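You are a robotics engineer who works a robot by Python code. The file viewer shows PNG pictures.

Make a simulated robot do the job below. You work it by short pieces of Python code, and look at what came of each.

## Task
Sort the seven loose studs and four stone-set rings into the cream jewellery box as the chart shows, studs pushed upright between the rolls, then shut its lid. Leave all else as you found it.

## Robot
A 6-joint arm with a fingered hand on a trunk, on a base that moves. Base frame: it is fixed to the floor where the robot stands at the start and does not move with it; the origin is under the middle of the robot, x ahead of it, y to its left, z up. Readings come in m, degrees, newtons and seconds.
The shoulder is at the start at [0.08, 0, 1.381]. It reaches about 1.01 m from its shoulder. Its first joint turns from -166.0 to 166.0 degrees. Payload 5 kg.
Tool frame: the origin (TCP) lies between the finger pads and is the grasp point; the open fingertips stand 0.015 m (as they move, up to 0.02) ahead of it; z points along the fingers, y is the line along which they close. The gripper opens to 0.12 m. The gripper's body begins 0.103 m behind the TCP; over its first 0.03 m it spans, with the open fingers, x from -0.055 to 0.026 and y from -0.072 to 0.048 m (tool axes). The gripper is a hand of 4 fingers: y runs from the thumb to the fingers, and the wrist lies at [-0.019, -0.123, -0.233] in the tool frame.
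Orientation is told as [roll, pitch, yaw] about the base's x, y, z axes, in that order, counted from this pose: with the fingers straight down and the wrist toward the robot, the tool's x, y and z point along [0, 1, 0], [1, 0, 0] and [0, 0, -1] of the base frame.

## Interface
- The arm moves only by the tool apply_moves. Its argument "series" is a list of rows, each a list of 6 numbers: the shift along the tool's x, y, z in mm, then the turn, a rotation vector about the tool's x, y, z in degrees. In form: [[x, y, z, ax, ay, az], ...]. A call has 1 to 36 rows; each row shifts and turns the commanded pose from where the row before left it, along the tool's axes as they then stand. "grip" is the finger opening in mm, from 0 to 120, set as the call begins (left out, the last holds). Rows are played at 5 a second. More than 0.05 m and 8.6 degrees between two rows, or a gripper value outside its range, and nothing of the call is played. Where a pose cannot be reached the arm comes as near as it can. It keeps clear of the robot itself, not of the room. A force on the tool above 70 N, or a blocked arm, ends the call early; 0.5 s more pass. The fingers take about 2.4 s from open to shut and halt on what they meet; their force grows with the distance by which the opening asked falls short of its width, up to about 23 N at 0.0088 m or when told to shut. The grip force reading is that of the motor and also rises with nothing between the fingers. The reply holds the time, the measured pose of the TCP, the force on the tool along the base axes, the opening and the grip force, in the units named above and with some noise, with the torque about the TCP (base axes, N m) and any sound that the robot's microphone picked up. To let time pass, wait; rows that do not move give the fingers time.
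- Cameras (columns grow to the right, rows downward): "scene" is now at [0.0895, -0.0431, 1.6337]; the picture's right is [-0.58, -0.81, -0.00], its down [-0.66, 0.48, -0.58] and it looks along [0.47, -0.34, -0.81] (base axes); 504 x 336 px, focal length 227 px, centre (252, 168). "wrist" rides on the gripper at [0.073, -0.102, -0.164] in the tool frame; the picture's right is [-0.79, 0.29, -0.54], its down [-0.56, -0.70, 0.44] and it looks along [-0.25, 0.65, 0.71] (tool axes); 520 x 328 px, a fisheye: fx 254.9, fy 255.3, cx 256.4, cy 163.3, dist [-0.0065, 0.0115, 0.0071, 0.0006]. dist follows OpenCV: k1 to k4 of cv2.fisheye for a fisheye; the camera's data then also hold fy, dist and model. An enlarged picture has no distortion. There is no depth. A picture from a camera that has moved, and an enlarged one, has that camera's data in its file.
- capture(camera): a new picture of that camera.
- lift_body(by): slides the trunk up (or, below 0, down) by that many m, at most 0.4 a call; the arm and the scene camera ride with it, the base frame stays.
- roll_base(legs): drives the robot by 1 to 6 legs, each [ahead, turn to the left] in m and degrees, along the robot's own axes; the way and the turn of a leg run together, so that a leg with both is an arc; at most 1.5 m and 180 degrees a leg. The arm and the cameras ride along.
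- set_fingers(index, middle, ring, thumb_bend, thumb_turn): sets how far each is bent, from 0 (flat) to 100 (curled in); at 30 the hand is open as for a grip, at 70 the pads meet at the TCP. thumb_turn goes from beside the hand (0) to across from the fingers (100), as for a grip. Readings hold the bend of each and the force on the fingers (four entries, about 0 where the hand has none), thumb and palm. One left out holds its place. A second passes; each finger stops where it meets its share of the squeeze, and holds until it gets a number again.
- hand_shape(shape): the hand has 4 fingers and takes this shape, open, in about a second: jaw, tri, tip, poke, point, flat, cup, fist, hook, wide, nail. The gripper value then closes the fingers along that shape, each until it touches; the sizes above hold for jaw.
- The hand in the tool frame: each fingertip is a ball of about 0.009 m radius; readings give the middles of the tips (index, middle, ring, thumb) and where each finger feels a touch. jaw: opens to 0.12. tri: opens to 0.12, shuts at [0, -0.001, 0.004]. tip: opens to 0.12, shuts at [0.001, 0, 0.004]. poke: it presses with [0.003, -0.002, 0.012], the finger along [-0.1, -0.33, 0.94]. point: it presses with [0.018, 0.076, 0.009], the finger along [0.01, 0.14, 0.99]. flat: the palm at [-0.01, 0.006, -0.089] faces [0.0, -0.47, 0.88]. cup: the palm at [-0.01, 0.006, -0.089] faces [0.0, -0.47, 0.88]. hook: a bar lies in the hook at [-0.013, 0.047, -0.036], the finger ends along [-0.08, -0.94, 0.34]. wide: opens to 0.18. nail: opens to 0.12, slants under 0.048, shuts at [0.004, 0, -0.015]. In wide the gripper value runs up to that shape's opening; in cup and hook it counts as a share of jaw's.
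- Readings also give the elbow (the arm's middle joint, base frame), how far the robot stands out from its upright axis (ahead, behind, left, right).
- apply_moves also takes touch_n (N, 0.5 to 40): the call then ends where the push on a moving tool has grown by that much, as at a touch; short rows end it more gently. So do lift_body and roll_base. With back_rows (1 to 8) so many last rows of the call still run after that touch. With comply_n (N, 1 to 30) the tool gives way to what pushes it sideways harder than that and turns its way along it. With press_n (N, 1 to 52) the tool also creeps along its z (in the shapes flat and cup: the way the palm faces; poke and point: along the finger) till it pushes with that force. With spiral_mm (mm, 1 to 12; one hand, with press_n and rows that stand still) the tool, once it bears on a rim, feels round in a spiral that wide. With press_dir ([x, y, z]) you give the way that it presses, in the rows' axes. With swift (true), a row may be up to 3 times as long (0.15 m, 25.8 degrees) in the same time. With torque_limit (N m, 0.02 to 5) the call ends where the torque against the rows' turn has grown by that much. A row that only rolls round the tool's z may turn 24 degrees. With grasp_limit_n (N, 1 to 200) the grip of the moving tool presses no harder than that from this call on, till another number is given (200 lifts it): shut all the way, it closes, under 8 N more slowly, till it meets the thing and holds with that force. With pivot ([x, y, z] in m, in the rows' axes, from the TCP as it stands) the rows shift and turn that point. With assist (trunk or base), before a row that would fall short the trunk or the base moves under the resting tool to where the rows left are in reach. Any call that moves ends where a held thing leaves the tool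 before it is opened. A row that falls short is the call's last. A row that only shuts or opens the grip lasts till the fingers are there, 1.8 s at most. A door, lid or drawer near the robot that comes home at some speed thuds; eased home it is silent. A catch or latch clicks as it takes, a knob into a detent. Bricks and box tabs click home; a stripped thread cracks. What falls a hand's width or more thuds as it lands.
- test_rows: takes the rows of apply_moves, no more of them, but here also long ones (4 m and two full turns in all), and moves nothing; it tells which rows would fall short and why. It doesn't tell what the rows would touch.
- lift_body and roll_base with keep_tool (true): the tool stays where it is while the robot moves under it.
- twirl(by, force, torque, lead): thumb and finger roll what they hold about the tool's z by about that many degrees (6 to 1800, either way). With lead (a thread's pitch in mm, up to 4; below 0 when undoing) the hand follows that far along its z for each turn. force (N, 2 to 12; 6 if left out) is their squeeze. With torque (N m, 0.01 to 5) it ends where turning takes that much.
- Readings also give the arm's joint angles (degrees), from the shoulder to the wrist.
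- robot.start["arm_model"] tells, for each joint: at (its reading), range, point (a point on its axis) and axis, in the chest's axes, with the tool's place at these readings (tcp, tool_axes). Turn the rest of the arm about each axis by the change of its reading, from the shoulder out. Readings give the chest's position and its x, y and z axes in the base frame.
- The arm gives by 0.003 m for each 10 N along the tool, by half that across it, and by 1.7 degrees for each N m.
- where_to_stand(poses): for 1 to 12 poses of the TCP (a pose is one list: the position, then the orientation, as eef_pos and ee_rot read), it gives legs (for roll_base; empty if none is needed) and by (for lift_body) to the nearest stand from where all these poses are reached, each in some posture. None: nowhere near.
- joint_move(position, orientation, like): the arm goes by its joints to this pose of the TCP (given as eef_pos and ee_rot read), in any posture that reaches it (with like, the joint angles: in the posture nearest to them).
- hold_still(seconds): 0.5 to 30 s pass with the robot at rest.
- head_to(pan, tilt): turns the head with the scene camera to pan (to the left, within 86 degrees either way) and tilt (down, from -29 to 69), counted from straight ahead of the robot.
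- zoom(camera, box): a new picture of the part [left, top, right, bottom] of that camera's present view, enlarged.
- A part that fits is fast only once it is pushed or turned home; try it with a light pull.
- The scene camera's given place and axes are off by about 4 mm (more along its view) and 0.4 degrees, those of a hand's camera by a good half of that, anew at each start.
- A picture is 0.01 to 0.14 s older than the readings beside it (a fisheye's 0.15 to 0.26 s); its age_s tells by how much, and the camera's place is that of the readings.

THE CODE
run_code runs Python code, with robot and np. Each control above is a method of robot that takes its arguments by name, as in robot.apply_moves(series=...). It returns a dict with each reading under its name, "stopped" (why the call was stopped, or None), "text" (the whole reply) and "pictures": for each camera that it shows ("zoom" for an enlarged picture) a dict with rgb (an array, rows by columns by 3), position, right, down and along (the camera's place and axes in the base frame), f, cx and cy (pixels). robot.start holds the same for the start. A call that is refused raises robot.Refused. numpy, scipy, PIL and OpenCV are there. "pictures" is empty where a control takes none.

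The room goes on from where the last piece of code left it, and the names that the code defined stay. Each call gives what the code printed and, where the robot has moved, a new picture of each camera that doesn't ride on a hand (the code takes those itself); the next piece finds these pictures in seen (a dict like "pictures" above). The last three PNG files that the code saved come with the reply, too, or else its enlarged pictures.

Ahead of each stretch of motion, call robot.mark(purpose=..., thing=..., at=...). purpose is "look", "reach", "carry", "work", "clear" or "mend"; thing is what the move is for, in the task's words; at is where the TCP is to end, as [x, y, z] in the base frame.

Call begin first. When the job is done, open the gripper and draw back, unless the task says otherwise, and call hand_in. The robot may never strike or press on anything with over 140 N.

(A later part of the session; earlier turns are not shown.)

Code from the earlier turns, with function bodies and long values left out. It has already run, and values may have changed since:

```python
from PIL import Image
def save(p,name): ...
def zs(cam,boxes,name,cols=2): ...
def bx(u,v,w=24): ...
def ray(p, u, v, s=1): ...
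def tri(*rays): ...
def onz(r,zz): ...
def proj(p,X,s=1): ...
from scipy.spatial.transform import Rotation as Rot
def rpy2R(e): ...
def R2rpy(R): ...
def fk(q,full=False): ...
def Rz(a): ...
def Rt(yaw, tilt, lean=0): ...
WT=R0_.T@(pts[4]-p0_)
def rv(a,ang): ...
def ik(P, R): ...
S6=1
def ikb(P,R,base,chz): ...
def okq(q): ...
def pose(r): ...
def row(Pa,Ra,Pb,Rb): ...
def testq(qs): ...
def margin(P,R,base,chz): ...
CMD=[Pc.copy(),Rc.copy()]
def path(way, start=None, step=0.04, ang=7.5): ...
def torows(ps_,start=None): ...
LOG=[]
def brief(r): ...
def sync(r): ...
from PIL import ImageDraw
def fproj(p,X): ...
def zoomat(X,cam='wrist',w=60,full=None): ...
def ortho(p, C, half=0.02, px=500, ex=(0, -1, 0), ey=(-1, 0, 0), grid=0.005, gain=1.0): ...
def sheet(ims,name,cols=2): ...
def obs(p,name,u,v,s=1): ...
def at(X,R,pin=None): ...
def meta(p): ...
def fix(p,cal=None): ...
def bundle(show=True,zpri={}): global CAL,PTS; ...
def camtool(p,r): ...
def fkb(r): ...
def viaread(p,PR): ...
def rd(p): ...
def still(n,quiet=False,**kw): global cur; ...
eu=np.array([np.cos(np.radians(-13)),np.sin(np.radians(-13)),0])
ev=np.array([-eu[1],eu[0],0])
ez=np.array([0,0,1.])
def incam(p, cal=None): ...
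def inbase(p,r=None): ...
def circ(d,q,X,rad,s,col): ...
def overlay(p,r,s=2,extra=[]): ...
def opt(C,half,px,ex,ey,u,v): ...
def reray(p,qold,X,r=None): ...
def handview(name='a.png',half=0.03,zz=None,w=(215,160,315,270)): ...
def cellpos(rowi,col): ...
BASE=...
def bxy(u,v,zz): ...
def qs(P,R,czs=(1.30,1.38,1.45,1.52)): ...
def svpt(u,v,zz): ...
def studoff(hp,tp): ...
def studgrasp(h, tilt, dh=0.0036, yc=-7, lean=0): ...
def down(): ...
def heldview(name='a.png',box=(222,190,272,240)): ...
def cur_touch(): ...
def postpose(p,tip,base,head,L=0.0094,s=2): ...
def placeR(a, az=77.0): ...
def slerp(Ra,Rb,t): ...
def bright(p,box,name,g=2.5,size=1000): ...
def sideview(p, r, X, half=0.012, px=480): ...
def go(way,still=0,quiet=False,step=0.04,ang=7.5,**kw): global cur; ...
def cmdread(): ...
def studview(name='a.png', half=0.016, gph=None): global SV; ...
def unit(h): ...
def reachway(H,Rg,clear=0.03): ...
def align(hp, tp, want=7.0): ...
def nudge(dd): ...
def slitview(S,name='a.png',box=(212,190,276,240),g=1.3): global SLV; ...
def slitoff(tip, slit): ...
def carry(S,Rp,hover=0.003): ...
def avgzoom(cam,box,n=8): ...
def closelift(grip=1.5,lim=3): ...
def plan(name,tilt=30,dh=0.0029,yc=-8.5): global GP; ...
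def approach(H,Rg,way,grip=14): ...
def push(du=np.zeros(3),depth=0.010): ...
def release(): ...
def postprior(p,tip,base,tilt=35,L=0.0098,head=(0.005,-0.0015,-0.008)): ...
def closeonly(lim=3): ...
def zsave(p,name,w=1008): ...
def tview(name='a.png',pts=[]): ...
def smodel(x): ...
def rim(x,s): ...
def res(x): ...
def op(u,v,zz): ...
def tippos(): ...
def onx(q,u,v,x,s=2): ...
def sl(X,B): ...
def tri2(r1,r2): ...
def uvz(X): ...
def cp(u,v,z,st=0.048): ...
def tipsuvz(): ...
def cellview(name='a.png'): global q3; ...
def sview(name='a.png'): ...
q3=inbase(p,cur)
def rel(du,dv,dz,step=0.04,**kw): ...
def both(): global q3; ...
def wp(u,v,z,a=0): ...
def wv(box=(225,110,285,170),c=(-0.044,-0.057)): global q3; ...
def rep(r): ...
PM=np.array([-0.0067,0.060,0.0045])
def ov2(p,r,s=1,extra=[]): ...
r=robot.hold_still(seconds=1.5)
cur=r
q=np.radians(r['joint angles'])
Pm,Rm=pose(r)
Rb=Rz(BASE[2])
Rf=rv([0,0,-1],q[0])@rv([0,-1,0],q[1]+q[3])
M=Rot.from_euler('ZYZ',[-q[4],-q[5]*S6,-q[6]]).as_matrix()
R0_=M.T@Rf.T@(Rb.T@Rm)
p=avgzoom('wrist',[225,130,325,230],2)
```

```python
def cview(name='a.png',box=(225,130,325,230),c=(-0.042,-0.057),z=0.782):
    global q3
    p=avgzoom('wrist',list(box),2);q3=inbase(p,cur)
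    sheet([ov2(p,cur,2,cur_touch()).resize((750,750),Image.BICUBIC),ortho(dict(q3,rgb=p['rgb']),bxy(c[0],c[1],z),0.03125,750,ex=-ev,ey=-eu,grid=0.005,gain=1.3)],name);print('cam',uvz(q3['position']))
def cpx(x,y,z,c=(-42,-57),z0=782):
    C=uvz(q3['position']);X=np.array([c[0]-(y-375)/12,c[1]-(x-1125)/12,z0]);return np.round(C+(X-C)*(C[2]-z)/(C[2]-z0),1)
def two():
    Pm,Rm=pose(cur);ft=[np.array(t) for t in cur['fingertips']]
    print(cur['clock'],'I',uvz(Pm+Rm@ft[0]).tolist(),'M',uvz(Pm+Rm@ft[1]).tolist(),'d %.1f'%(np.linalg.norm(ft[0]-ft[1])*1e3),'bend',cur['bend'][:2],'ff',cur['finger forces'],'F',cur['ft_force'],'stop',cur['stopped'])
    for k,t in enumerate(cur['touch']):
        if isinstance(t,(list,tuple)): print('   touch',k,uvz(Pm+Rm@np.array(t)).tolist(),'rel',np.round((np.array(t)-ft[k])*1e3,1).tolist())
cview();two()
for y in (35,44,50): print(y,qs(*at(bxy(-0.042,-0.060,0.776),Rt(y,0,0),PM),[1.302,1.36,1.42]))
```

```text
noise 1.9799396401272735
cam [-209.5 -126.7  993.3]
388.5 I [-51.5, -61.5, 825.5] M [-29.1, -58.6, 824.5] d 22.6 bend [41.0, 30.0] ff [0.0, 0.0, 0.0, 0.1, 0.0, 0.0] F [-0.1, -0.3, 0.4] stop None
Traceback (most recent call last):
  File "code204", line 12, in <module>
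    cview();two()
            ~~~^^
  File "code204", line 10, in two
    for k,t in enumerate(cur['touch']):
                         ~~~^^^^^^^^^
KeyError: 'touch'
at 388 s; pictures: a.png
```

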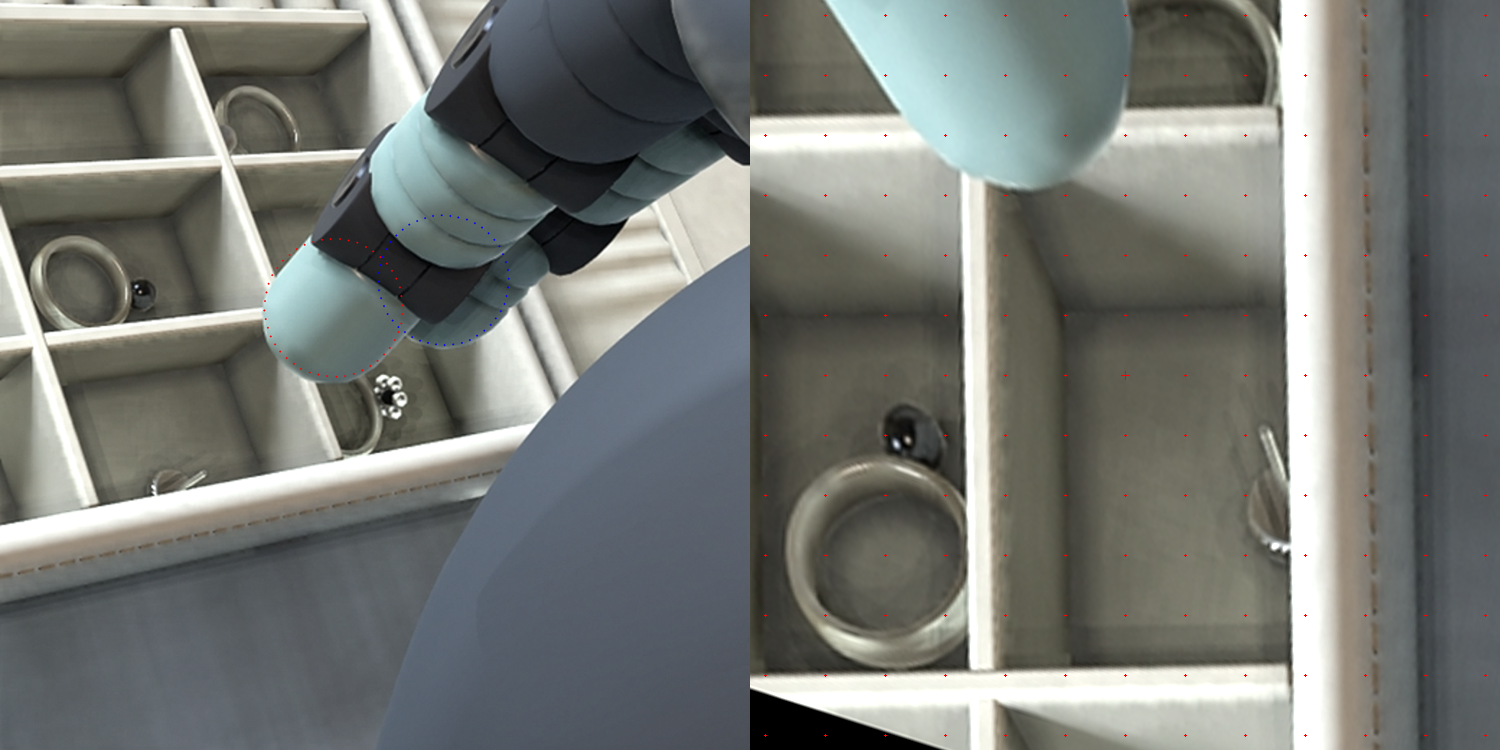

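```python
def two():
    Pm,Rm=pose(cur);ft=[np.array(t) for t in cur['fingertips']]
    print(cur['clock'],'I',uvz(Pm+Rm@ft[0]).tolist(),'M',uvz(Pm+Rm@ft[1]).tolist(),'d %.1f'%(np.linalg.norm(ft[0]-ft[1])*1e3),'bend',cur['bend'][:2],'ff',cur['finger forces'],'F',cur['ft_force'],'stop',cur['stopped'])
    for k,t in enumerate(cur.get('touch',[])):
        if isinstance(t,(list,tuple)): print('   touch',k,uvz(Pm+Rm@np.array(t)).tolist(),'rel',np.round((np.array(t)-ft[k])*1e3,1).tolist())
PI=np.array([0.0002,0.052,0.0042])
for y,t,l in ((44,0,0),(54,0,0),(54,0,-5),(54,0,5),(54,5,0),(54,-5,0)): print(y,t,l,qs(*at(bxy(-0.052,-0.061,0.775),Rt(y,t,l),PI),[1.302,1.36,1.42]))
print([ (j['range']) for j in robot.start['arm_model']['joints']] if 'joints' in robot.start['arm_model'] else robot.start['arm_model'])
```

```text
44 0 0 [[-38, 16, 96, 38, -105, -73], [-38, 15, 88, 37, -98, -79], [-38, 15, 78, 37, -90, -85]]
54 0 0 [[-38, 20, 89, 39, -109, -82], [-38, 19, 81, 38, -102, -88], [-38, 19, 71, 37, -94, -94]]
54 0 -5 [[-36, 20, 87, 44, -108, -84], [-36, 19, 78, 43, -101, -91], [-36, 20, 67, 42, -93, -98]]
54 0 5 [[-41, 21, 91, 34, -110, -80], [-41, 19, 84, 33, -103, -86], [-41, 19, 74, 32, -94, -91]]
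54 5 0 [[-38, 23, 84, 40, -111, -80], [-38, 22, 76, 38, -104, -86], [-38, 23, 65, 37, -96, -92]]
54 -5 0 [[-38, 18, 94, 39, -106, -84], [-38, 16, 86, 38, -99, -90], [-38, 16, 76, 37, -91, -96]]
{'at': [95.26, 37.69, 0.0, 79.88, 41.25, -114.75, -76.43], 'range': [[-164.0, 164.0], [-66.0, 124.0], [0.0, 0.0], [2.0, 147.0], [-164.0, 164.0], [-115.0, 115.0], [-172.0, 172.0]], 'point': [[0.08, 0.0003, 0.1051], [0.08, 0.0003, 0.0001], [0.0731, -0.0741, -0.0966], [0.0544, -0.2781, -0.2984], [0.0439, -0.392, -0.2823], [0.0251, -0.596, -0.1753], [0.0672, -0.596, -0.2313]], 'axis': [[0.0, -0.0002, -1.0], [-0.9958, 0.0917, 0.0], [0.0, 0.0, 0.0], [-0.9958, 0.0917, 0.0], [-0.0813, -0.8826, 0.463], [-0.7766, -0.2351, -0.5844], [0.6013, -0.0001, -0.799]], 'slides': [False, False, False, False, False, False, False], 'tcp': [0.1479, -0.5766, -0.4084], 'tool_axes': [[-0.0003, 1.0, -0.0003], [1.0, 0.0003, -0.0006], [-0.0006, -0.0003, -1.0]]}
at 388 s; pictures: none, as the robot has not moved
```

```python
Rc=Rt(65,0,4);PM=PI
for z in (826,797,775): print(z,qs(*cp(-52,-60.5,z)[:2],[1.302,1.34,1.36]))
r=robot.set_fingers(middle=36.4);cur=r;LOG.append(r)
r=robot.lift_body(by=0.05,keep_tool=True);cur=r;LOG.append(r);sync(r);print(r['chest position'],r['stopped']);two()
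print(robot.test_rows(series=torows(path([cp(-52,-60.5,797),cp(-52,-60.5,775)])))['text'])
```

```text
826 [[-41, 27, 90, 38, -120, -85], [-41, 25, 86, 36, -115, -89], [-41, 24, 84, 35, -113, -91]]
797 [[-41, 26, 87, 36, -116, -88], [-41, 24, 83, 35, -111, -92], [-41, 24, 80, 34, -109, -94]]
775 [[-41, 25, 85, 35, -113, -90], [-41, 24, 80, 34, -109, -94], [-41, 23, 77, 33, -106, -96]]
[0.048, -0.26, 1.3506] None
390.7 I [-52.0, -61.2, 824.1] M [-33.3, -63.3, 825.2] d 18.9 bend [41.0, 36.0] ff [0.1, 0.0, 0.2, 0.1, 0.1, 0.0] F [0.0, 0.2, -0.4] stop None
every row is in reach
fingertips at the last pose, as now bent (base frame): [[0.531, -0.527, 0.775], [0.549, -0.524, 0.774], [0.538, -0.59, 0.849], [0.478, -0.653, 0.796]]
at 391 s; pictures: scene
```

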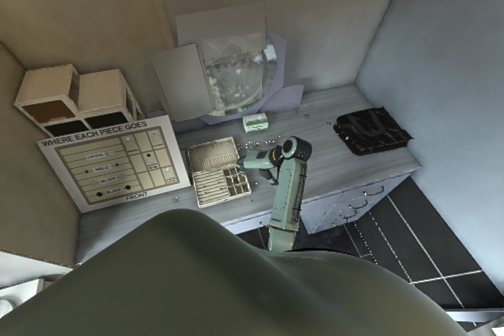

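```python
r=go([cp(-52,-59.5,800,0.008)],still=2,quiet=True);two();print(cur['fingertips'][:2],cur['joint angles'])
cview()
```

```text
392.1 I [-52.9, -60.1, 800.8] M [-35.6, -52.4, 801.1] d 18.9 bend [41.0, 36.0] ff [0.1, 0.0, 0.1, 0.1, 0.0, 0.0] F [-0.2, 0.5, -0.7] stop None
[[0.0002, 0.0506, 0.0054], [-0.0151, 0.0616, 0.0043]] [-41.2, 24.1, 0.0, 82.0, 34.2, -110.8, -92.5]
noise 1.540949969136826
cam [-154.  -182.   980.4]
at 392 s; pictures: scene, a.png
```

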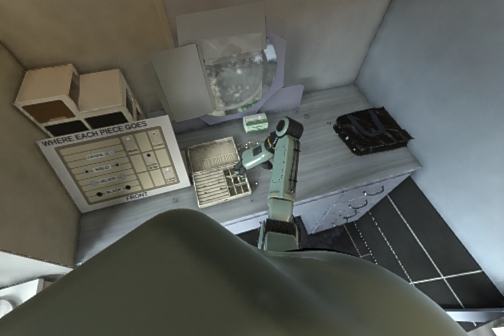

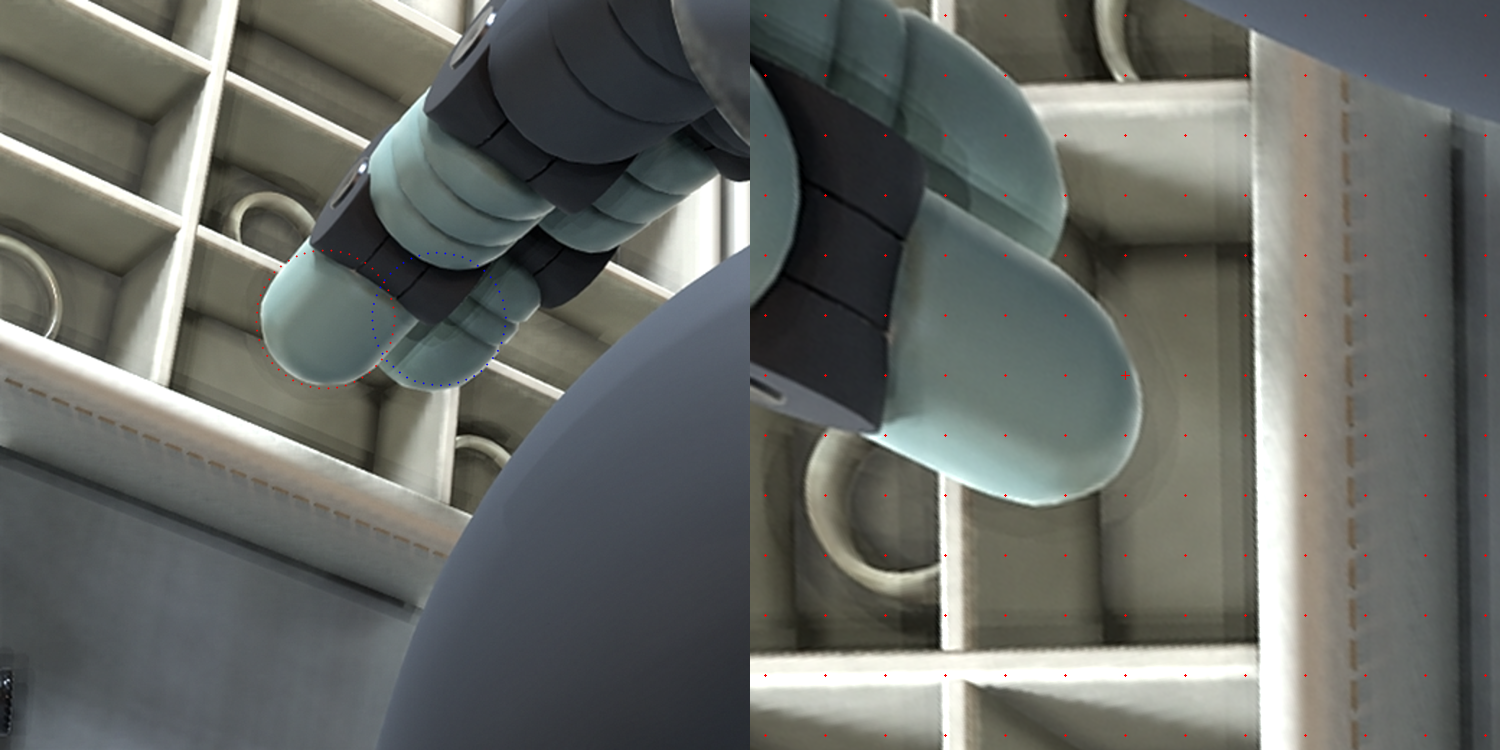

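```python
r=robot.set_fingers(middle=38);cur=r;LOG.append(r)
P0=CMD[0].copy();R_=CMD[1].copy()
r=go([(P0+(2.2*eu-8*ez)*1e-3,R_,0.005),(P0+(2.2*eu-21*ez)*1e-3,R_,0.003)],still=1,quiet=True,touch_n=1.5);two();print(cur['fingertips'][:2])
cview()
```

```text
395.2 I [-50.6, -60.8, 777.8] M [-34.2, -56.4, 778.9] d 17.1 bend [41.0, 37.0] ff [0.0, 0.0, 0.1, 0.0, 0.0, 0.0] F [0.3, -0.6, 1.1] stop stopped in row 8: the force on the tool changed by as much as was asked; the commanded pose now lies on the row's line, as far along as the tool got
[[0.0002, 0.0506, 0.0054], [-0.015, 0.0582, 0.0038]]
noise 3.4322485440502133
cam [-151.7 -182.4  957.6]
at 395 s; pictures: scene, a.png
```

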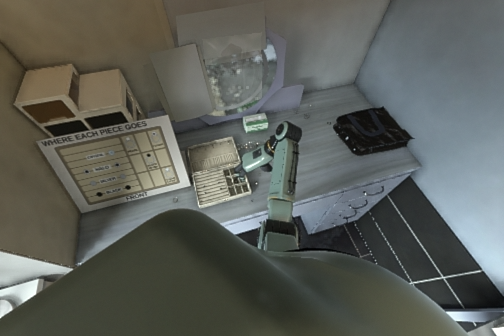

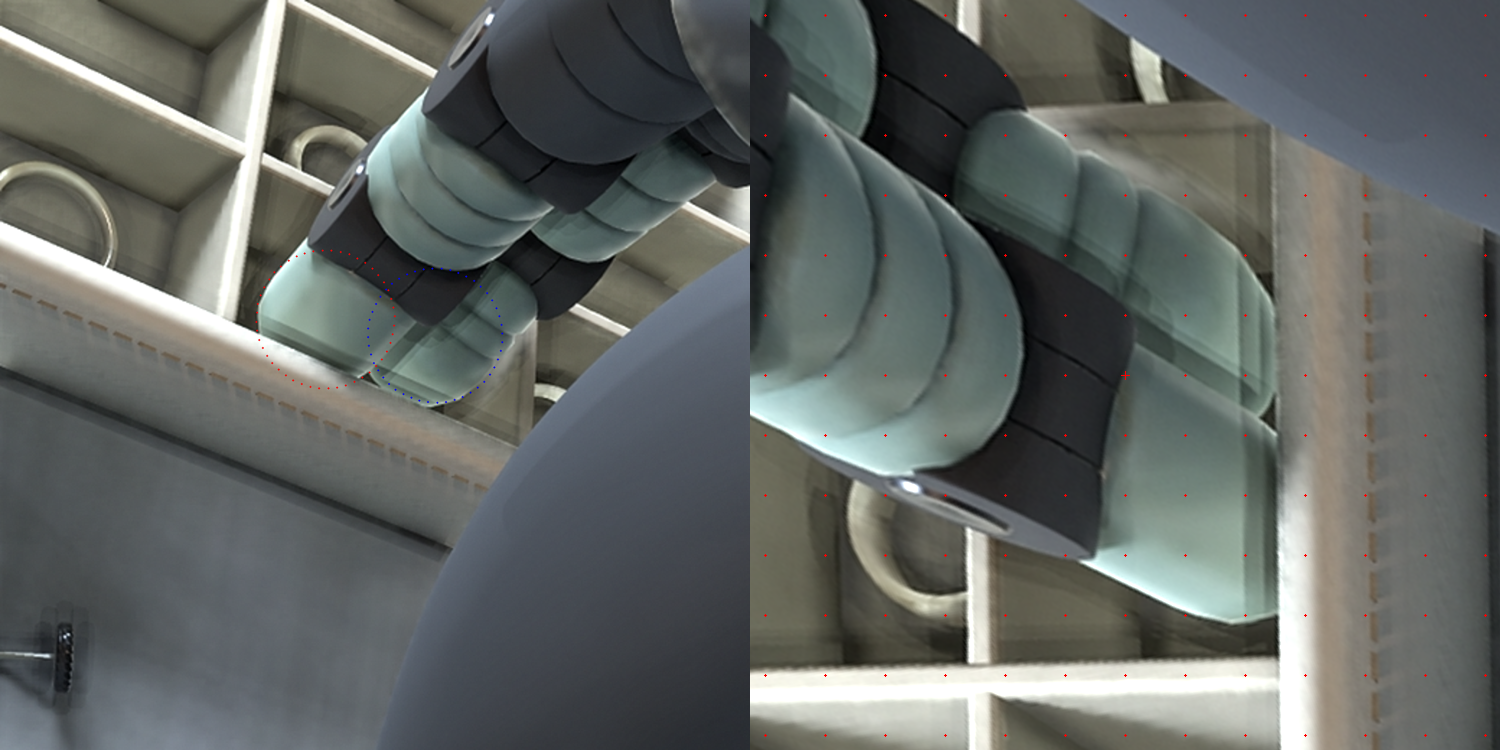

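```python
def feel(du,dv,dz,n,thr=0.25):
    # small steps, till a finger reads a touch
    for k in range(n):
        r=robot.apply_moves(series=[[float(x) for x in CMD[1].T@((du*eu+dv*ev+dz*ez))]+[0,0,0]]);globals()['cur']=r;LOG.append(r)
        CMD[0]=CMD[0]+(du*eu+dv*ev+dz*ez)*1e-3
        two()
        if max(r['finger forces'])>thr or r['stopped']: return True
    return False
if not feel(0,-0.5,-1.4,2): feel(0,-0.6,0,4)
```

```text
395.9 I [-50.0, -62.5, 778.3] M [-33.5, -58.2, 779.4] d 17.1 bend [41.0, 38.0] ff [0.0, 3.5, 0.0, 0.0, 0.0, 0.0] F [0.3, -0.4, 1.6] stop None
   touch 1 [-36.9, -52.2, 779.5] rel [4.6, 5.1, -0.5]
at 396 s; pictures: scene
```

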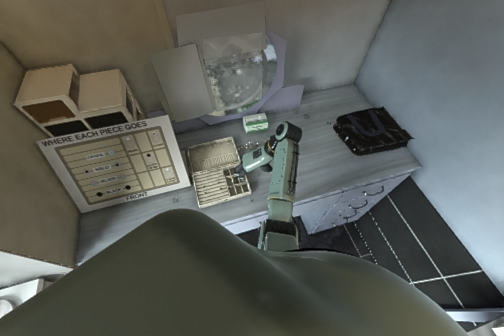

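```python
cview()
for k in range(2):
    r=robot.hold_still(seconds=0.5);cur=r;LOG.append(r);two()
print(r['text'])
```

```text
noise 1.3070184199373296
cam [-151.9 -184.4  957.5]
396.4 I [-49.9, -62.4, 777.9] M [-34.7, -59.2, 778.0] d 15.5 bend [41.0, 38.0] ff [0.0, 0.0, 0.0, 0.1, 0.0, 0.0] F [-0.5, -0.3, 1.9] stop None
397.0 I [-49.9, -61.7, 777.9] M [-34.0, -58.6, 779.0] d 16.3 bend [41.0, 38.0] ff [0.1, 0.0, 0.0, 0.0, 0.0, 0.0] F [0.1, 0.2, 1.6] stop None
clock: 397.0
eef_pos: [0.513, -0.572, 0.7869]
ee_rot: [-0.2, 4.1, 65.0]
ft_force: [0.1, 0.2, 1.6]
mean force: [-0.54, -0.78, 0.51]
wrist_torque: [0.03, -0.01, -0.01]
opening: 0.1244
finger_force: 0.0
shape: fingers
bend: [41.0, 38.0, 95.0, 12.0, 99.0]
finger forces: [0.1, 0.0, 0.0, 0.0, 0.0, 0.0]
fingertips: [[0.0002, 0.0506, 0.0054], [-0.0148, 0.0568, 0.0039], [-0.033, -0.0084, -0.0646], [-0.0053, -0.0882, -0.006]]
joint angles: [-41.3, 23.9, 0.0, 78.4, 33.6, -107.6, -94.6]
elbow: [0.22, -0.4668, 0.9948]
trunk travel left (down, up): [-0.63, 0.21]
robot x, y, heading: [0.0499, -0.2621, -79.9]
stands out: [0.553, 0.296, 0.476, 0.338]
chest position: [0.0479, -0.26, 1.3506]
chest axes: [[0.1785, -0.9839, -0.0001], [0.9839, 0.1785, 0.0], [0.0, 0.0, 1.0]]
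head pan, tilt: [50.0, 58.0]
at 397 s; pictures: scene, a.png
```

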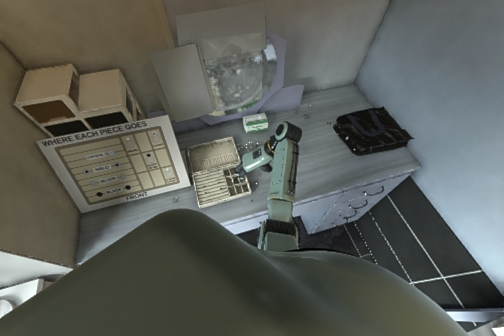

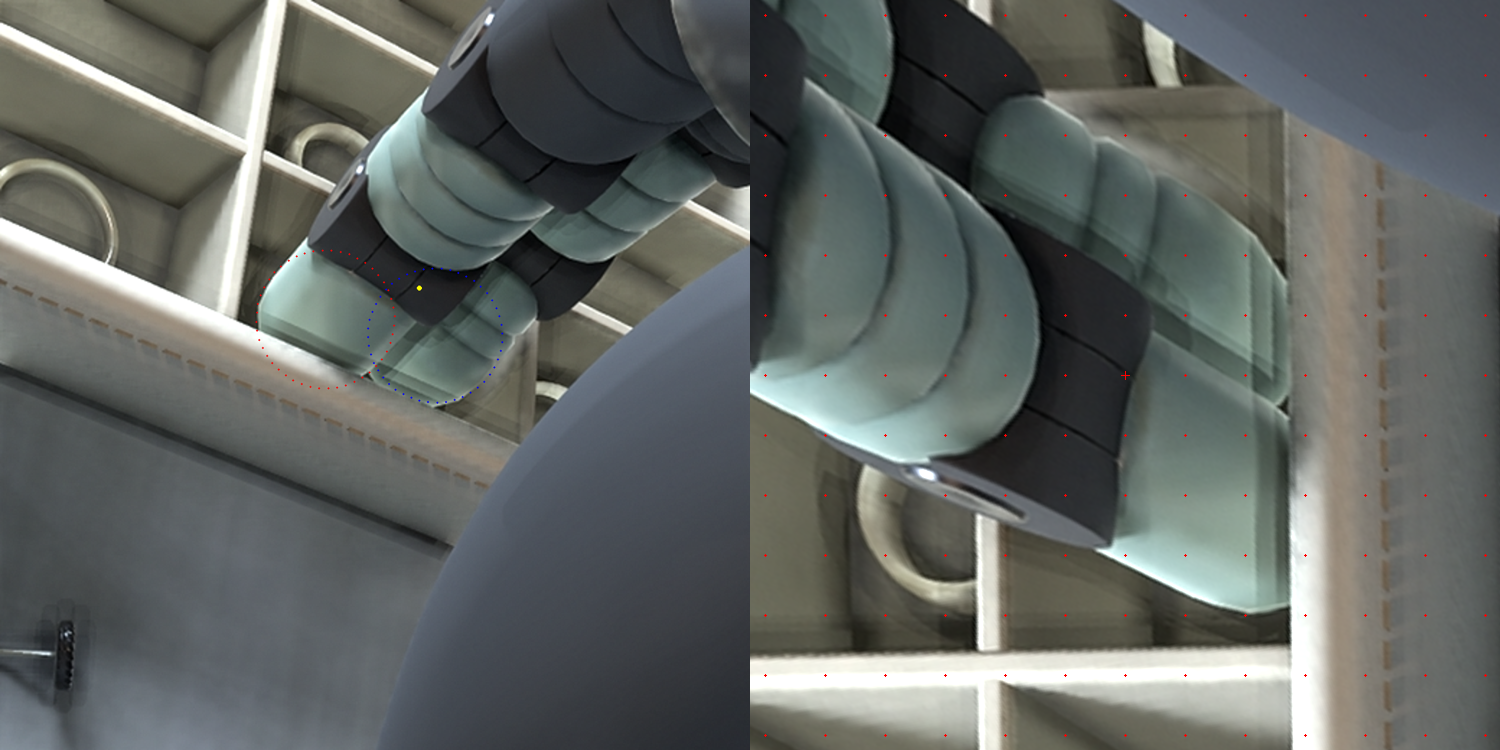

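```python
def mv(du,dv,dz,n=1,st=3,**kw):
    global cur
    d=(du*eu+dv*ev+dz*ez)
    r=robot.apply_moves(series=[[float(x)/n for x in CMD[1].T@d]+[0,0,0]]*n+[[0]*6]*st,**kw);cur=r;LOG.append(r)
    CMD[0]=CMD[0]+d*1e-3
    if r['stopped']: sync(r)
    two()
    if 'mean force' in r:
        F=np.array(r['mean force']);print('   meanF uvz',np.round([F@eu,F@ev,F[2]],2))
    return r
r=mv(0,-1.3,-2.2,2,4)
cview()
```

```text
398.4 I [-50.5, -62.5, 776.3] M [-35.3, -60.6, 776.1] d 15.3 bend [41.0, 38.0] ff [0.1, 0.0, 0.1, 0.0, 0.1, 0.0] F [-0.3, 1.1, 0.9] stop None
   meanF uvz [0.47 0.06 1.93]
noise 1.3388725894385347
cam [-152.  -186.3  955.7]
at 399 s; pictures: scene, a.png
```

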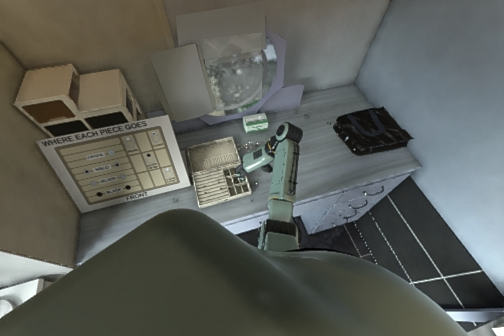

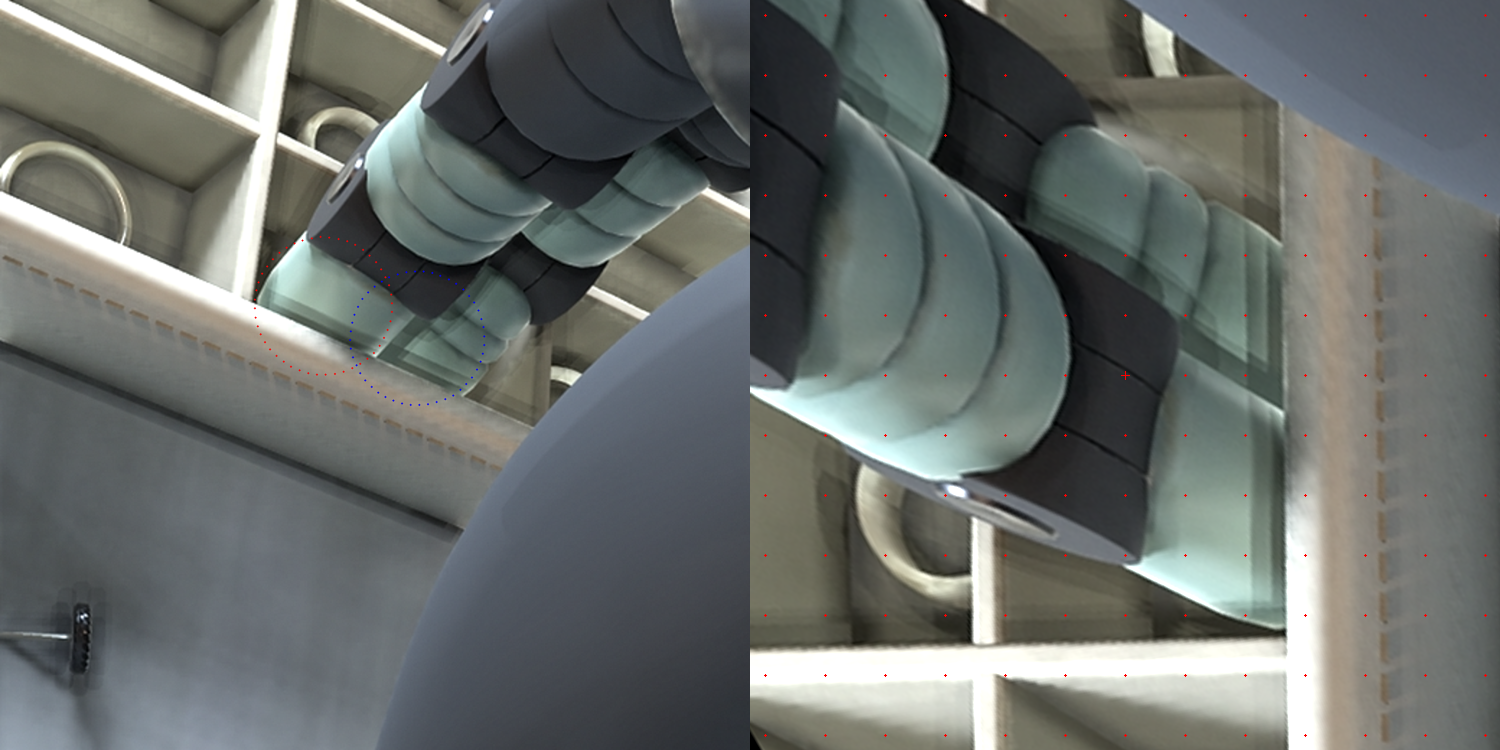

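```python
r=mv(2.6,0,1.2,2,0)
r=mv(0.3,0,-2.0,2,4)
cview()
```

```text
399.3 I [-46.6, -61.9, 777.6] M [-31.9, -59.9, 779.2] d 14.9 bend [41.0, 38.0] ff [0.0, 0.0, 0.0, 0.0, 0.1, 0.1] F [-1.5, 0.9, 0.2] stop None
401.1 I [-49.0, -60.6, 775.2] M [-32.8, -58.8, 774.7] d 16.2 bend [40.0, 37.0] ff [0.6, 3.3, 0.0, 0.0, 0.0, 0.1] F [-1.3, -0.6, 2.2] stop None
   touch 0 [-48.7, -69.0, 776.1] rel [-2.0, -8.3, -0.3]
   touch 1 [-32.0, -42.8, 781.8] rel [2.5, 15.3, -8.2]
   meanF uvz [ 0.17 -1.23  1.68]
noise 2.56108057411099
cam [-151.4 -184.9  955. ]
at 401 s; pictures: scene, a.png
```

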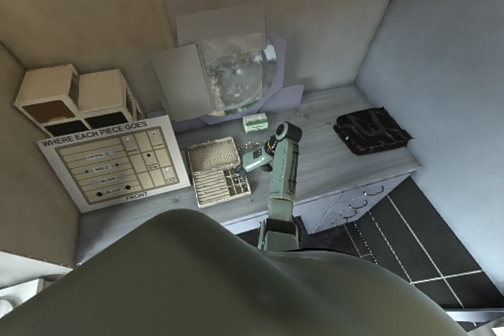

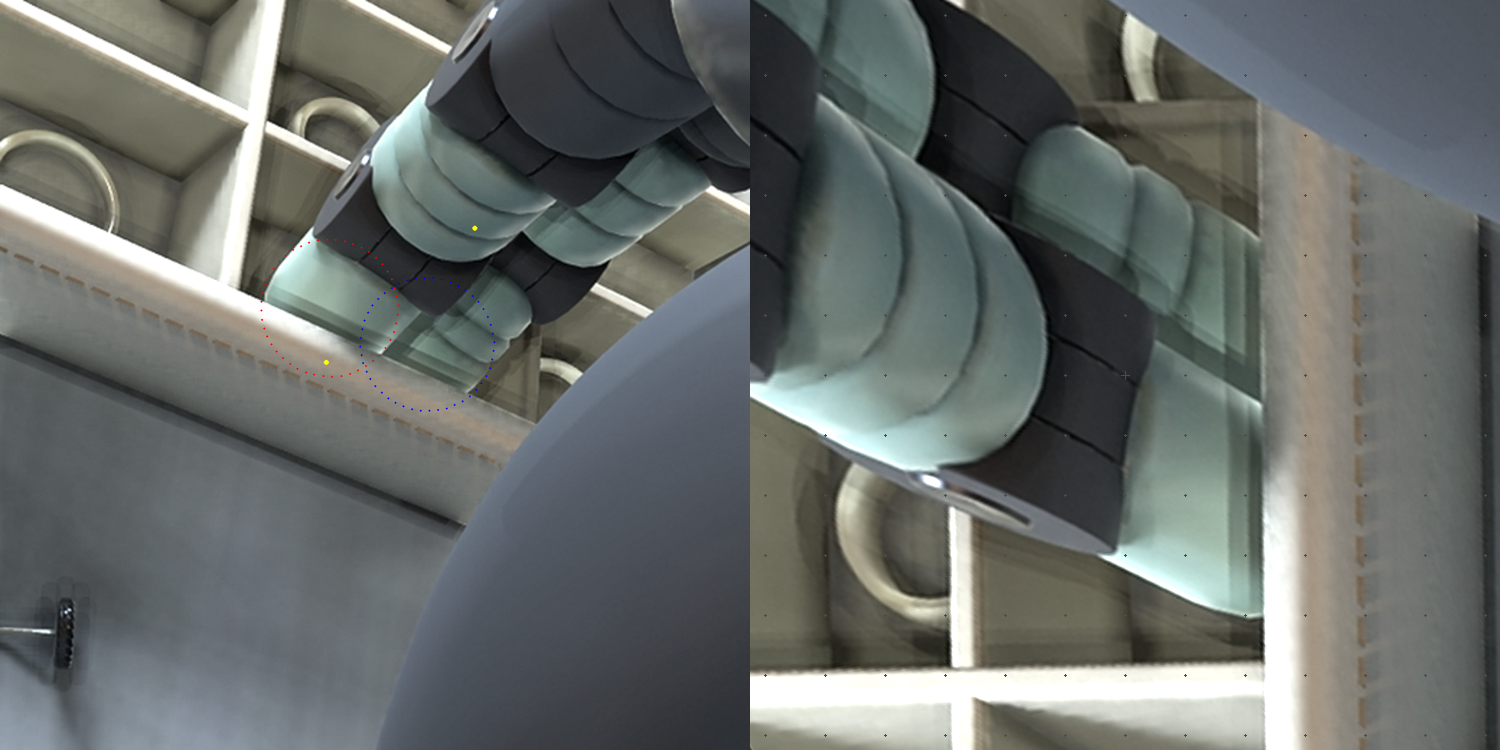

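```python
r=robot.set_fingers(middle=39.7);cur=r;LOG.append(r);two();print(cur['fingertips'][:2])
r=robot.hold_still(seconds=0.5);cur=r;LOG.append(r);two();print(r['mean force'])
cview()
```

```text
402.5 I [-48.8, -61.3, 775.8] M [-32.6, -59.7, 774.4] d 16.3 bend [40.0, 39.0] ff [0.4, 1.1, 0.1, 0.1, 0.0, 0.1] F [0.0, 0.0, 0.9] stop None
   touch 0 [-48.4, -68.5, 775.7] rel [-1.9, -7.0, 0.6]
   touch 1 [-31.5, -56.8, 778.7] rel [-0.5, 2.7, -4.5]
[[-0.0003, 0.0517, 0.0047], [-0.0158, 0.0567, 0.0058]]
403.1 I [-48.3, -61.7, 775.8] M [-34.0, -61.4, 775.8] d 14.3 bend [40.0, 39.0] ff [0.0, 0.0, 0.0, 0.0, 0.0, 0.1] F [0.0, 1.1, 1.2] stop None
[0.35, 0.73, 0.16]
noise 13.599557320252316
cam [-148.6 -184.5  955.4]
at 403 s; pictures: scene, a.png
```

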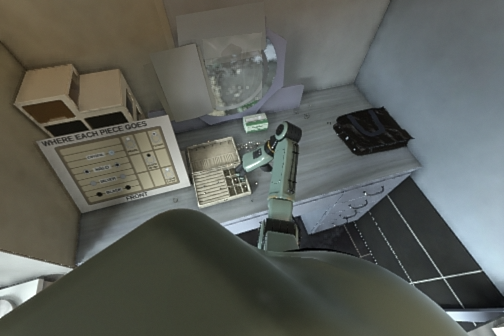

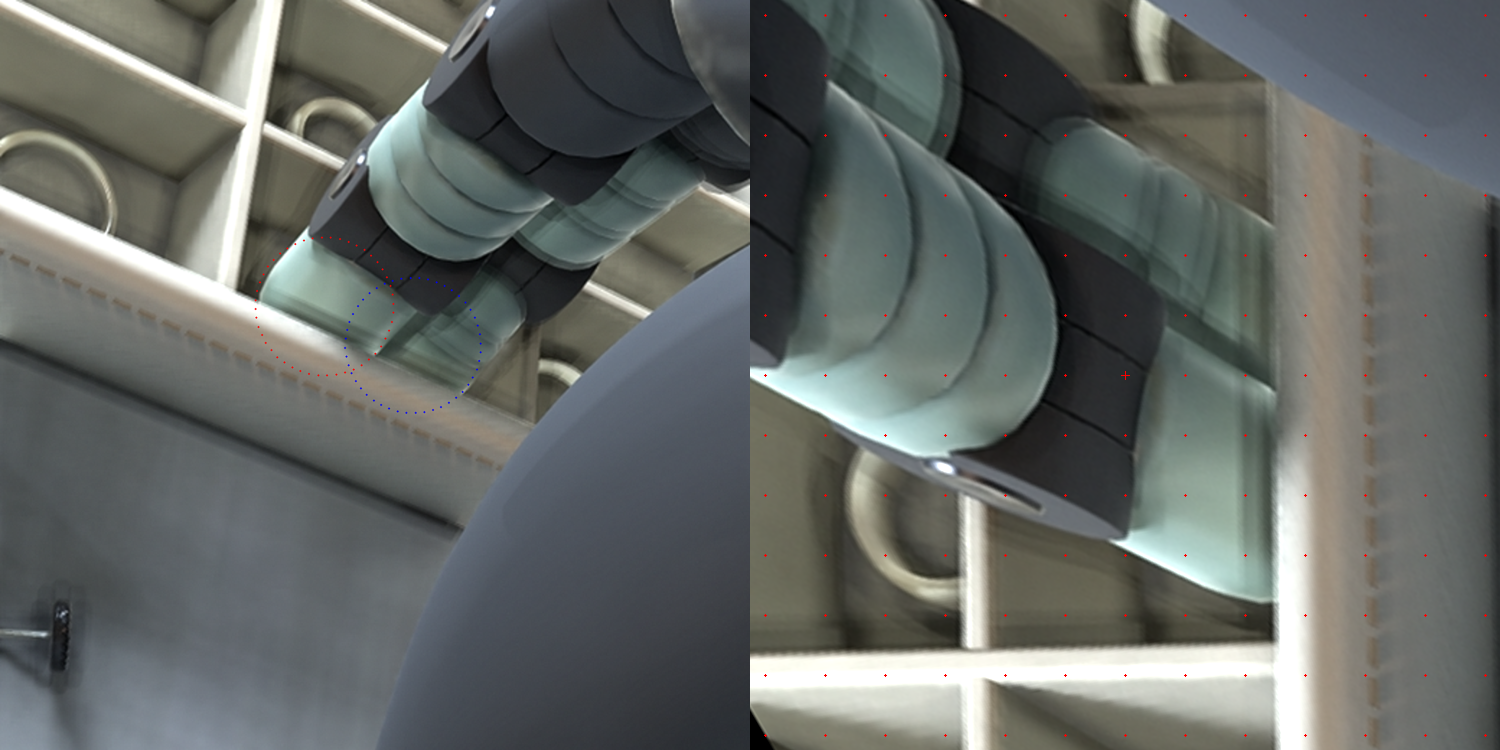

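```python
P0=CMD[0].copy();R_=CMD[1].copy()
r=go([(P0+(1.8*ev+3*ez)*1e-3,R_,0.002),(P0+(5*ev+10*ez)*1e-3,R_,0.004),(P0+(6*ev+27*ez)*1e-3,R_,0.009)],quiet=True);two()
cview();p5=sview('b.png')
```

```text
405.4 I [-47.9, -57.8, 802.3] M [-33.8, -57.3, 801.7] d 14.1 bend [41.0, 39.0] ff [0.0, 0.1, 0.1, 0.1, 0.1, 0.1] F [-0.2, -0.7, -0.5] stop None
noise 2.23041175692234
cam [-149.6 -180.   981.5]
noise 1.1254467856830304
at 405 s; pictures: scene, a.png, b.png
```

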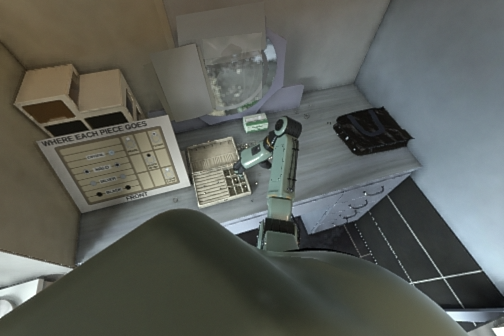

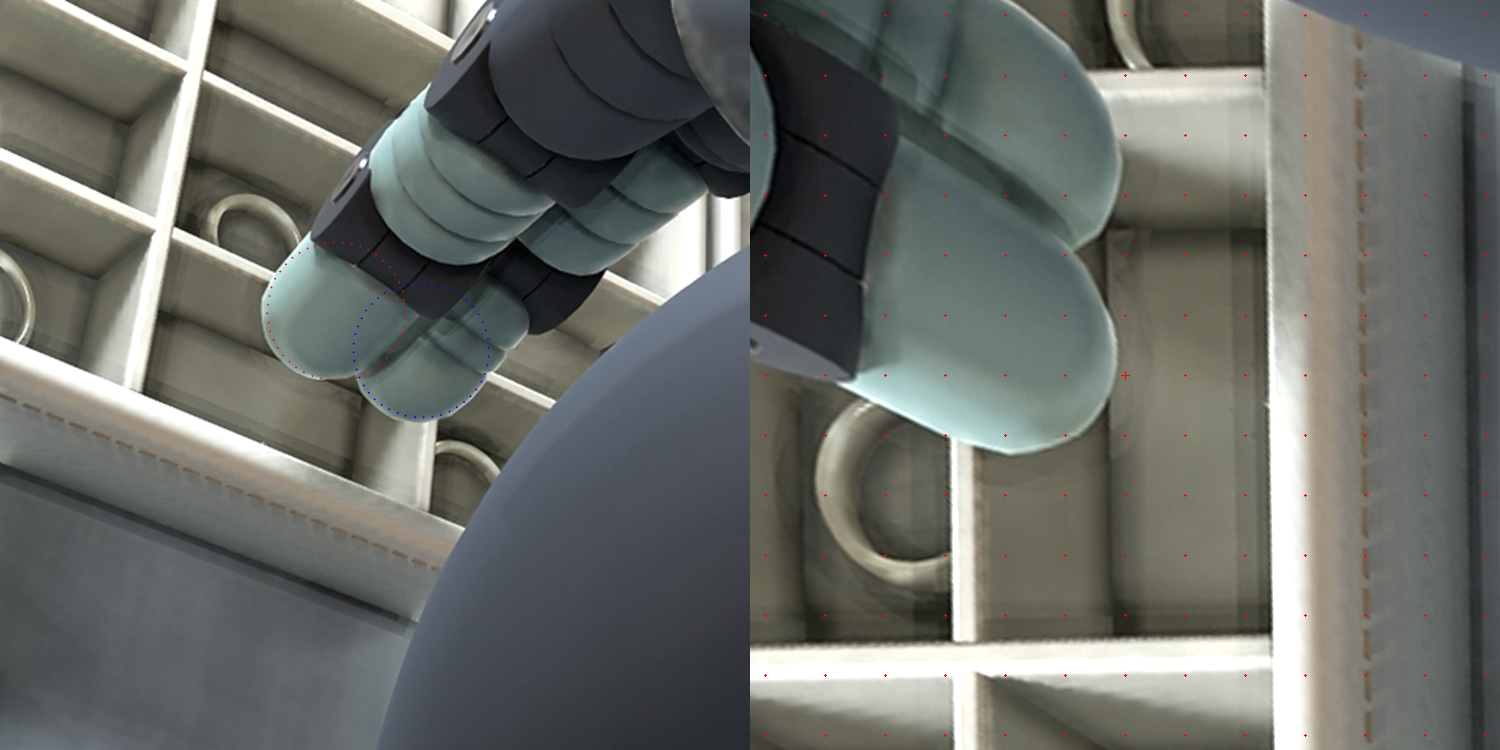

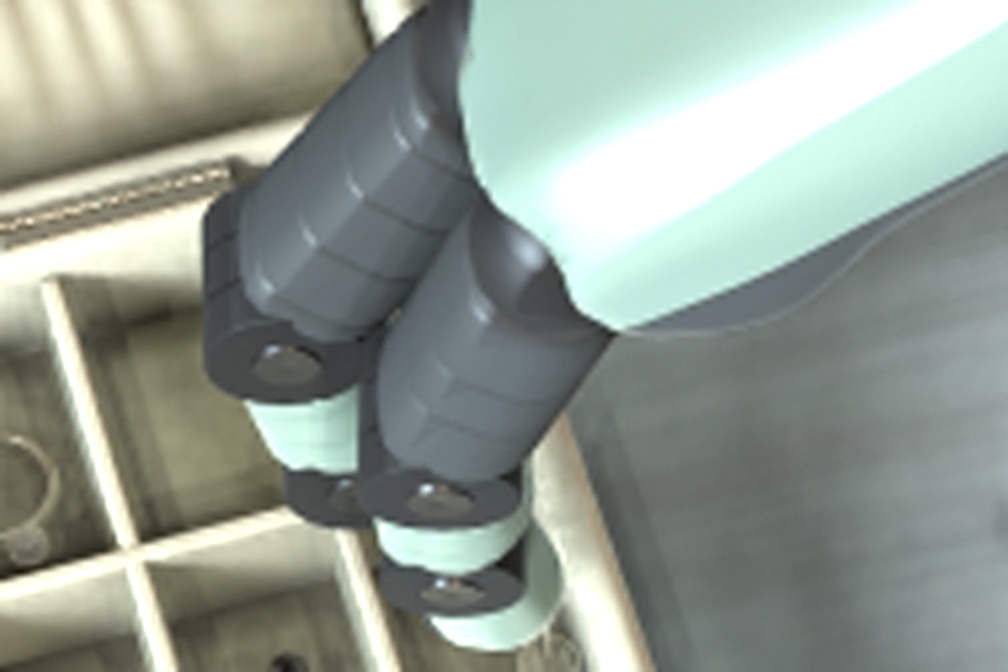

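```python
sc=robot.capture(camera='scene')['pictures']['scene']
def sview2(name='a.png'):
    u=proj(sc,bxy(-0.042,-0.060,0.776))
    p5=avgzoom('scene',[float(u[0]-7),float(u[1]-7),float(u[0]+7),float(u[1]+7)],4)
    im=Image.fromarray(np.clip(p5['rgb']*1.3,0,255).astype('u1')).resize((750,750),Image.BICUBIC)
    sheet([im,ortho(p5,bxy(-0.042,-0.057,0.782),0.03125,750,ex=-ev,ey=-eu,grid=0.005,gain=1.3)],name);print(uvz(p5['position']));return p5
p5=sview2()
```

```text
noise 1.1288922822237542
[-505.4   40.  1599.2]
at 405 s; pictures: a.png
```

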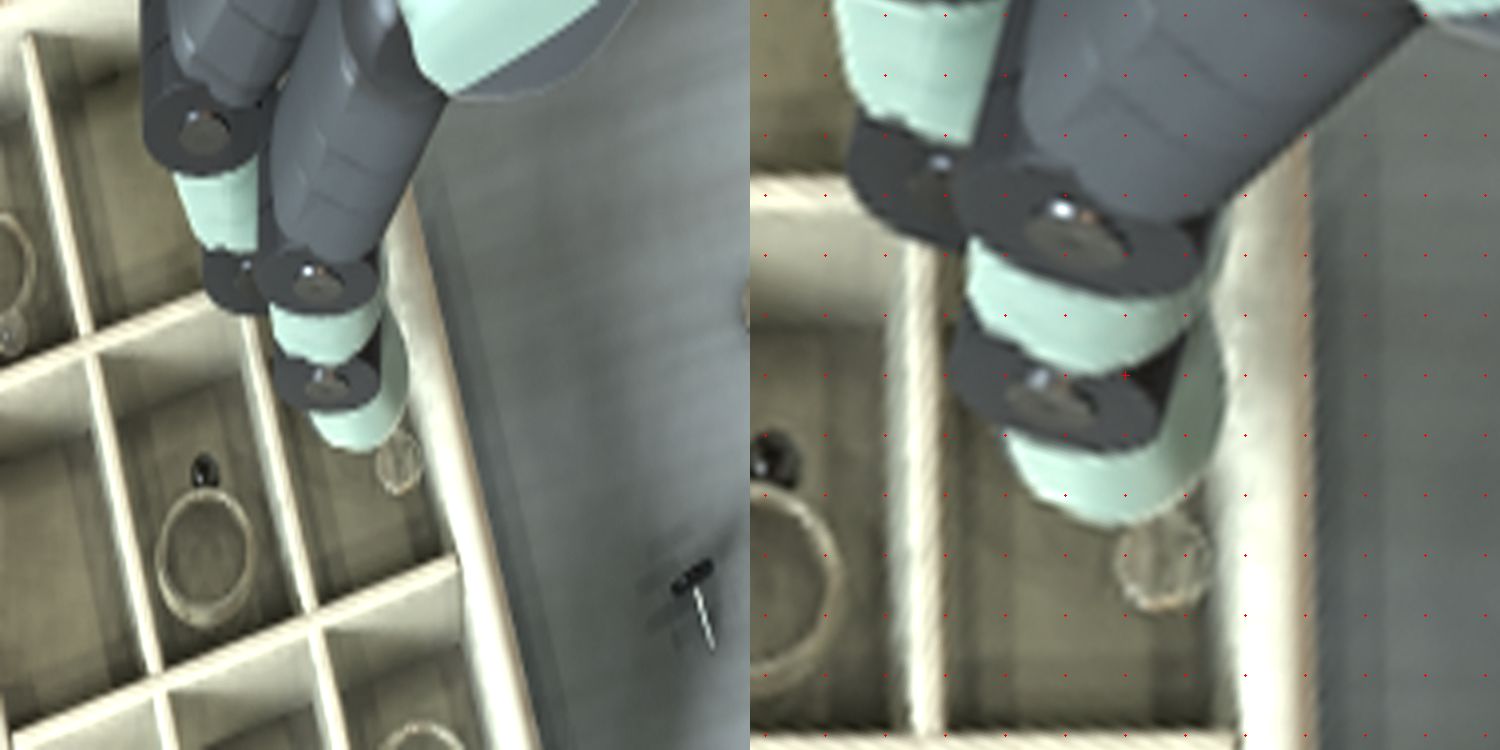

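```python
for r in LOG:
    if r['shape']=='tip' and r['opening']<0.0005:
        f=np.array(r['fingertips']);print(r['clock'],r['finger_force'],r['finger forces'][0],r['finger forces'][4],round(np.linalg.norm(f[0]-f[3])*1e3,1),r['fingertips'][0],r['fingertips'][3])
robot.mark(purpose='mend',thing='crystal stud',at=[float(x) for x in at(bxy(-0.043,-0.058,0.794),Rt(-95,0,-11),np.array([0.0178,0.075,-0.0003]))[0]])
r=robot.hand_shape(shape='point');cur=r;LOG.append(r);print(r['fingertips'],r['stopped'])
PM=np.array([0.0178,0.075,-0.0003])
way=[]
for y,l,z in ((40,2,812),(0,-2,816),(-50,-7,812),(-95,-11,796)):
    Rc=Rt(y,0,l);way.append(cp(-43.5,-58,z));print(qs(*way[-1][:2],[1.35]))
print(len(path(way)),robot.test_rows(series=torows(path(way)))['text'])
```

```text
264.0 23.0 0.0 0.1 11.9 [0.0037, 0.0038, 0.0048] [-0.0044, -0.0044, 0.0019]
268.3 13.7 0.0 0.1 10.6 [0.006, 0.004, 0.0048] [-0.0007, -0.0039, 0.0027]
278.5 2.0 0.0 0.0 15.8 [0.0035, 0.005, 0.0052] [-0.0001, -0.0103, 0.0035]
280.7 2.2 0.1 0.0 15.8 [0.0035, 0.005, 0.0052] [-0.0001, -0.0103, 0.0035]
286.6 1.7 0.0 0.0 15.8 [0.0035, 0.005, 0.0052] [-0.0001, -0.0103, 0.0035]
289.9 1.8 0.1 0.0 15.8 [0.0035, 0.005, 0.0052] [-0.0001, -0.0103, 0.0035]
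296.3 5.0 0.0 0.0 12.8 [0.0035, 0.004, 0.0054] [-0.0012, -0.0078, 0.004]
297.3 3.4 0.1 0.1 12.4 [0.0027, 0.0052, 0.0048] [-0.0009, -0.0067, 0.0044]
324.1 3.5 0.0 0.0 11.4 [0.003, 0.0051, 0.0045] [-0.0012, -0.0055, 0.0046]
327.5 4.0 0.1 0.0 13.2 [0.0027, 0.0041, 0.0045] [-0.0004, -0.0087, 0.0047]
330.7 0.1 0.0 0.0 17.7 [0.0025, 0.0061, 0.0049] [0.0003, -0.0114, 0.0035]
369.8 0.0 0.0 1.1 21.8 [0.0027, 0.0102, 0.0052] [-0.0004, -0.0114, 0.0043]
374.6 3.1 0.0 0.0 13.5 [0.0034, 0.0053, 0.0052] [-0.001, -0.0071, 0.0023]
375.9 3.3 0.0 0.0 13.5 [0.0034, 0.0053, 0.0052] [-0.001, -0.0071, 0.0023]
[[0.0166, 0.0759, -0.0012], [-0.012, -0.0087, -0.0651], [-0.0326, -0.0125, -0.0687], [0.0223, 0.0385, -0.0325]] None
[[-37, 17, 93, 36, -102, -73]]
[[-41, -2, 115, 24, -82, -36]]
[[-73, -9, 118, -29, -76, 42]]
[[-87, 12, 88, -49, -106, 90]]
24 every row is in reach
fingertips at the last pose, as now bent (base frame): [[0.541, -0.525, 0.799], [0.52, -0.428, 0.845], [0.5, -0.421, 0.849], [0.549, -0.483, 0.822]]
at 407 s; pictures: scene
```

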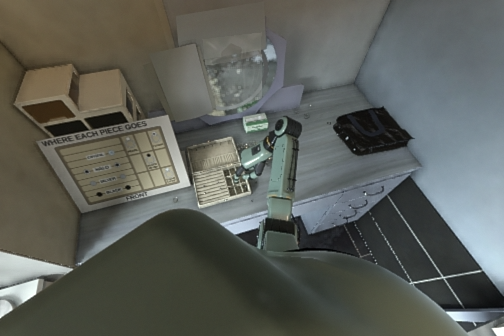

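```python
r=go(way,still=1,quiet=True);tipsuvz()
def pv(name='a.png',box=(195,100,295,200)):
    global q3
    p=avgzoom('wrist',list(box),2);q3=inbase(p,cur)
    sheet([overlay(dict(p,rgb=np.clip(p['rgb']*1.3,0,255).astype('u1')),cur,1,extra=cur_touch()).resize((750,750),Image.BICUBIC),ortho(dict(q3,rgb=p['rgb']),bxy(-0.042,-0.057,0.782),0.03125,750,ex=-ev,ey=-eu,grid=0.005,gain=1.3)],name);print('cam',uvz(q3['position']))
pv();p5=sview2('b.png')
```

```text
balls [[-43.6, -58.9, 798.3], [-45.2, -13.4, 821.8]] touch [] cmd [-43.6 -58.2 796.9]
noise 1.34615733108223
cam [-17.  152.  925.3]
noise 1.1325568439869973
[-506.    39.6 1599.3]
at 412 s; pictures: scene, a.png, b.png
```

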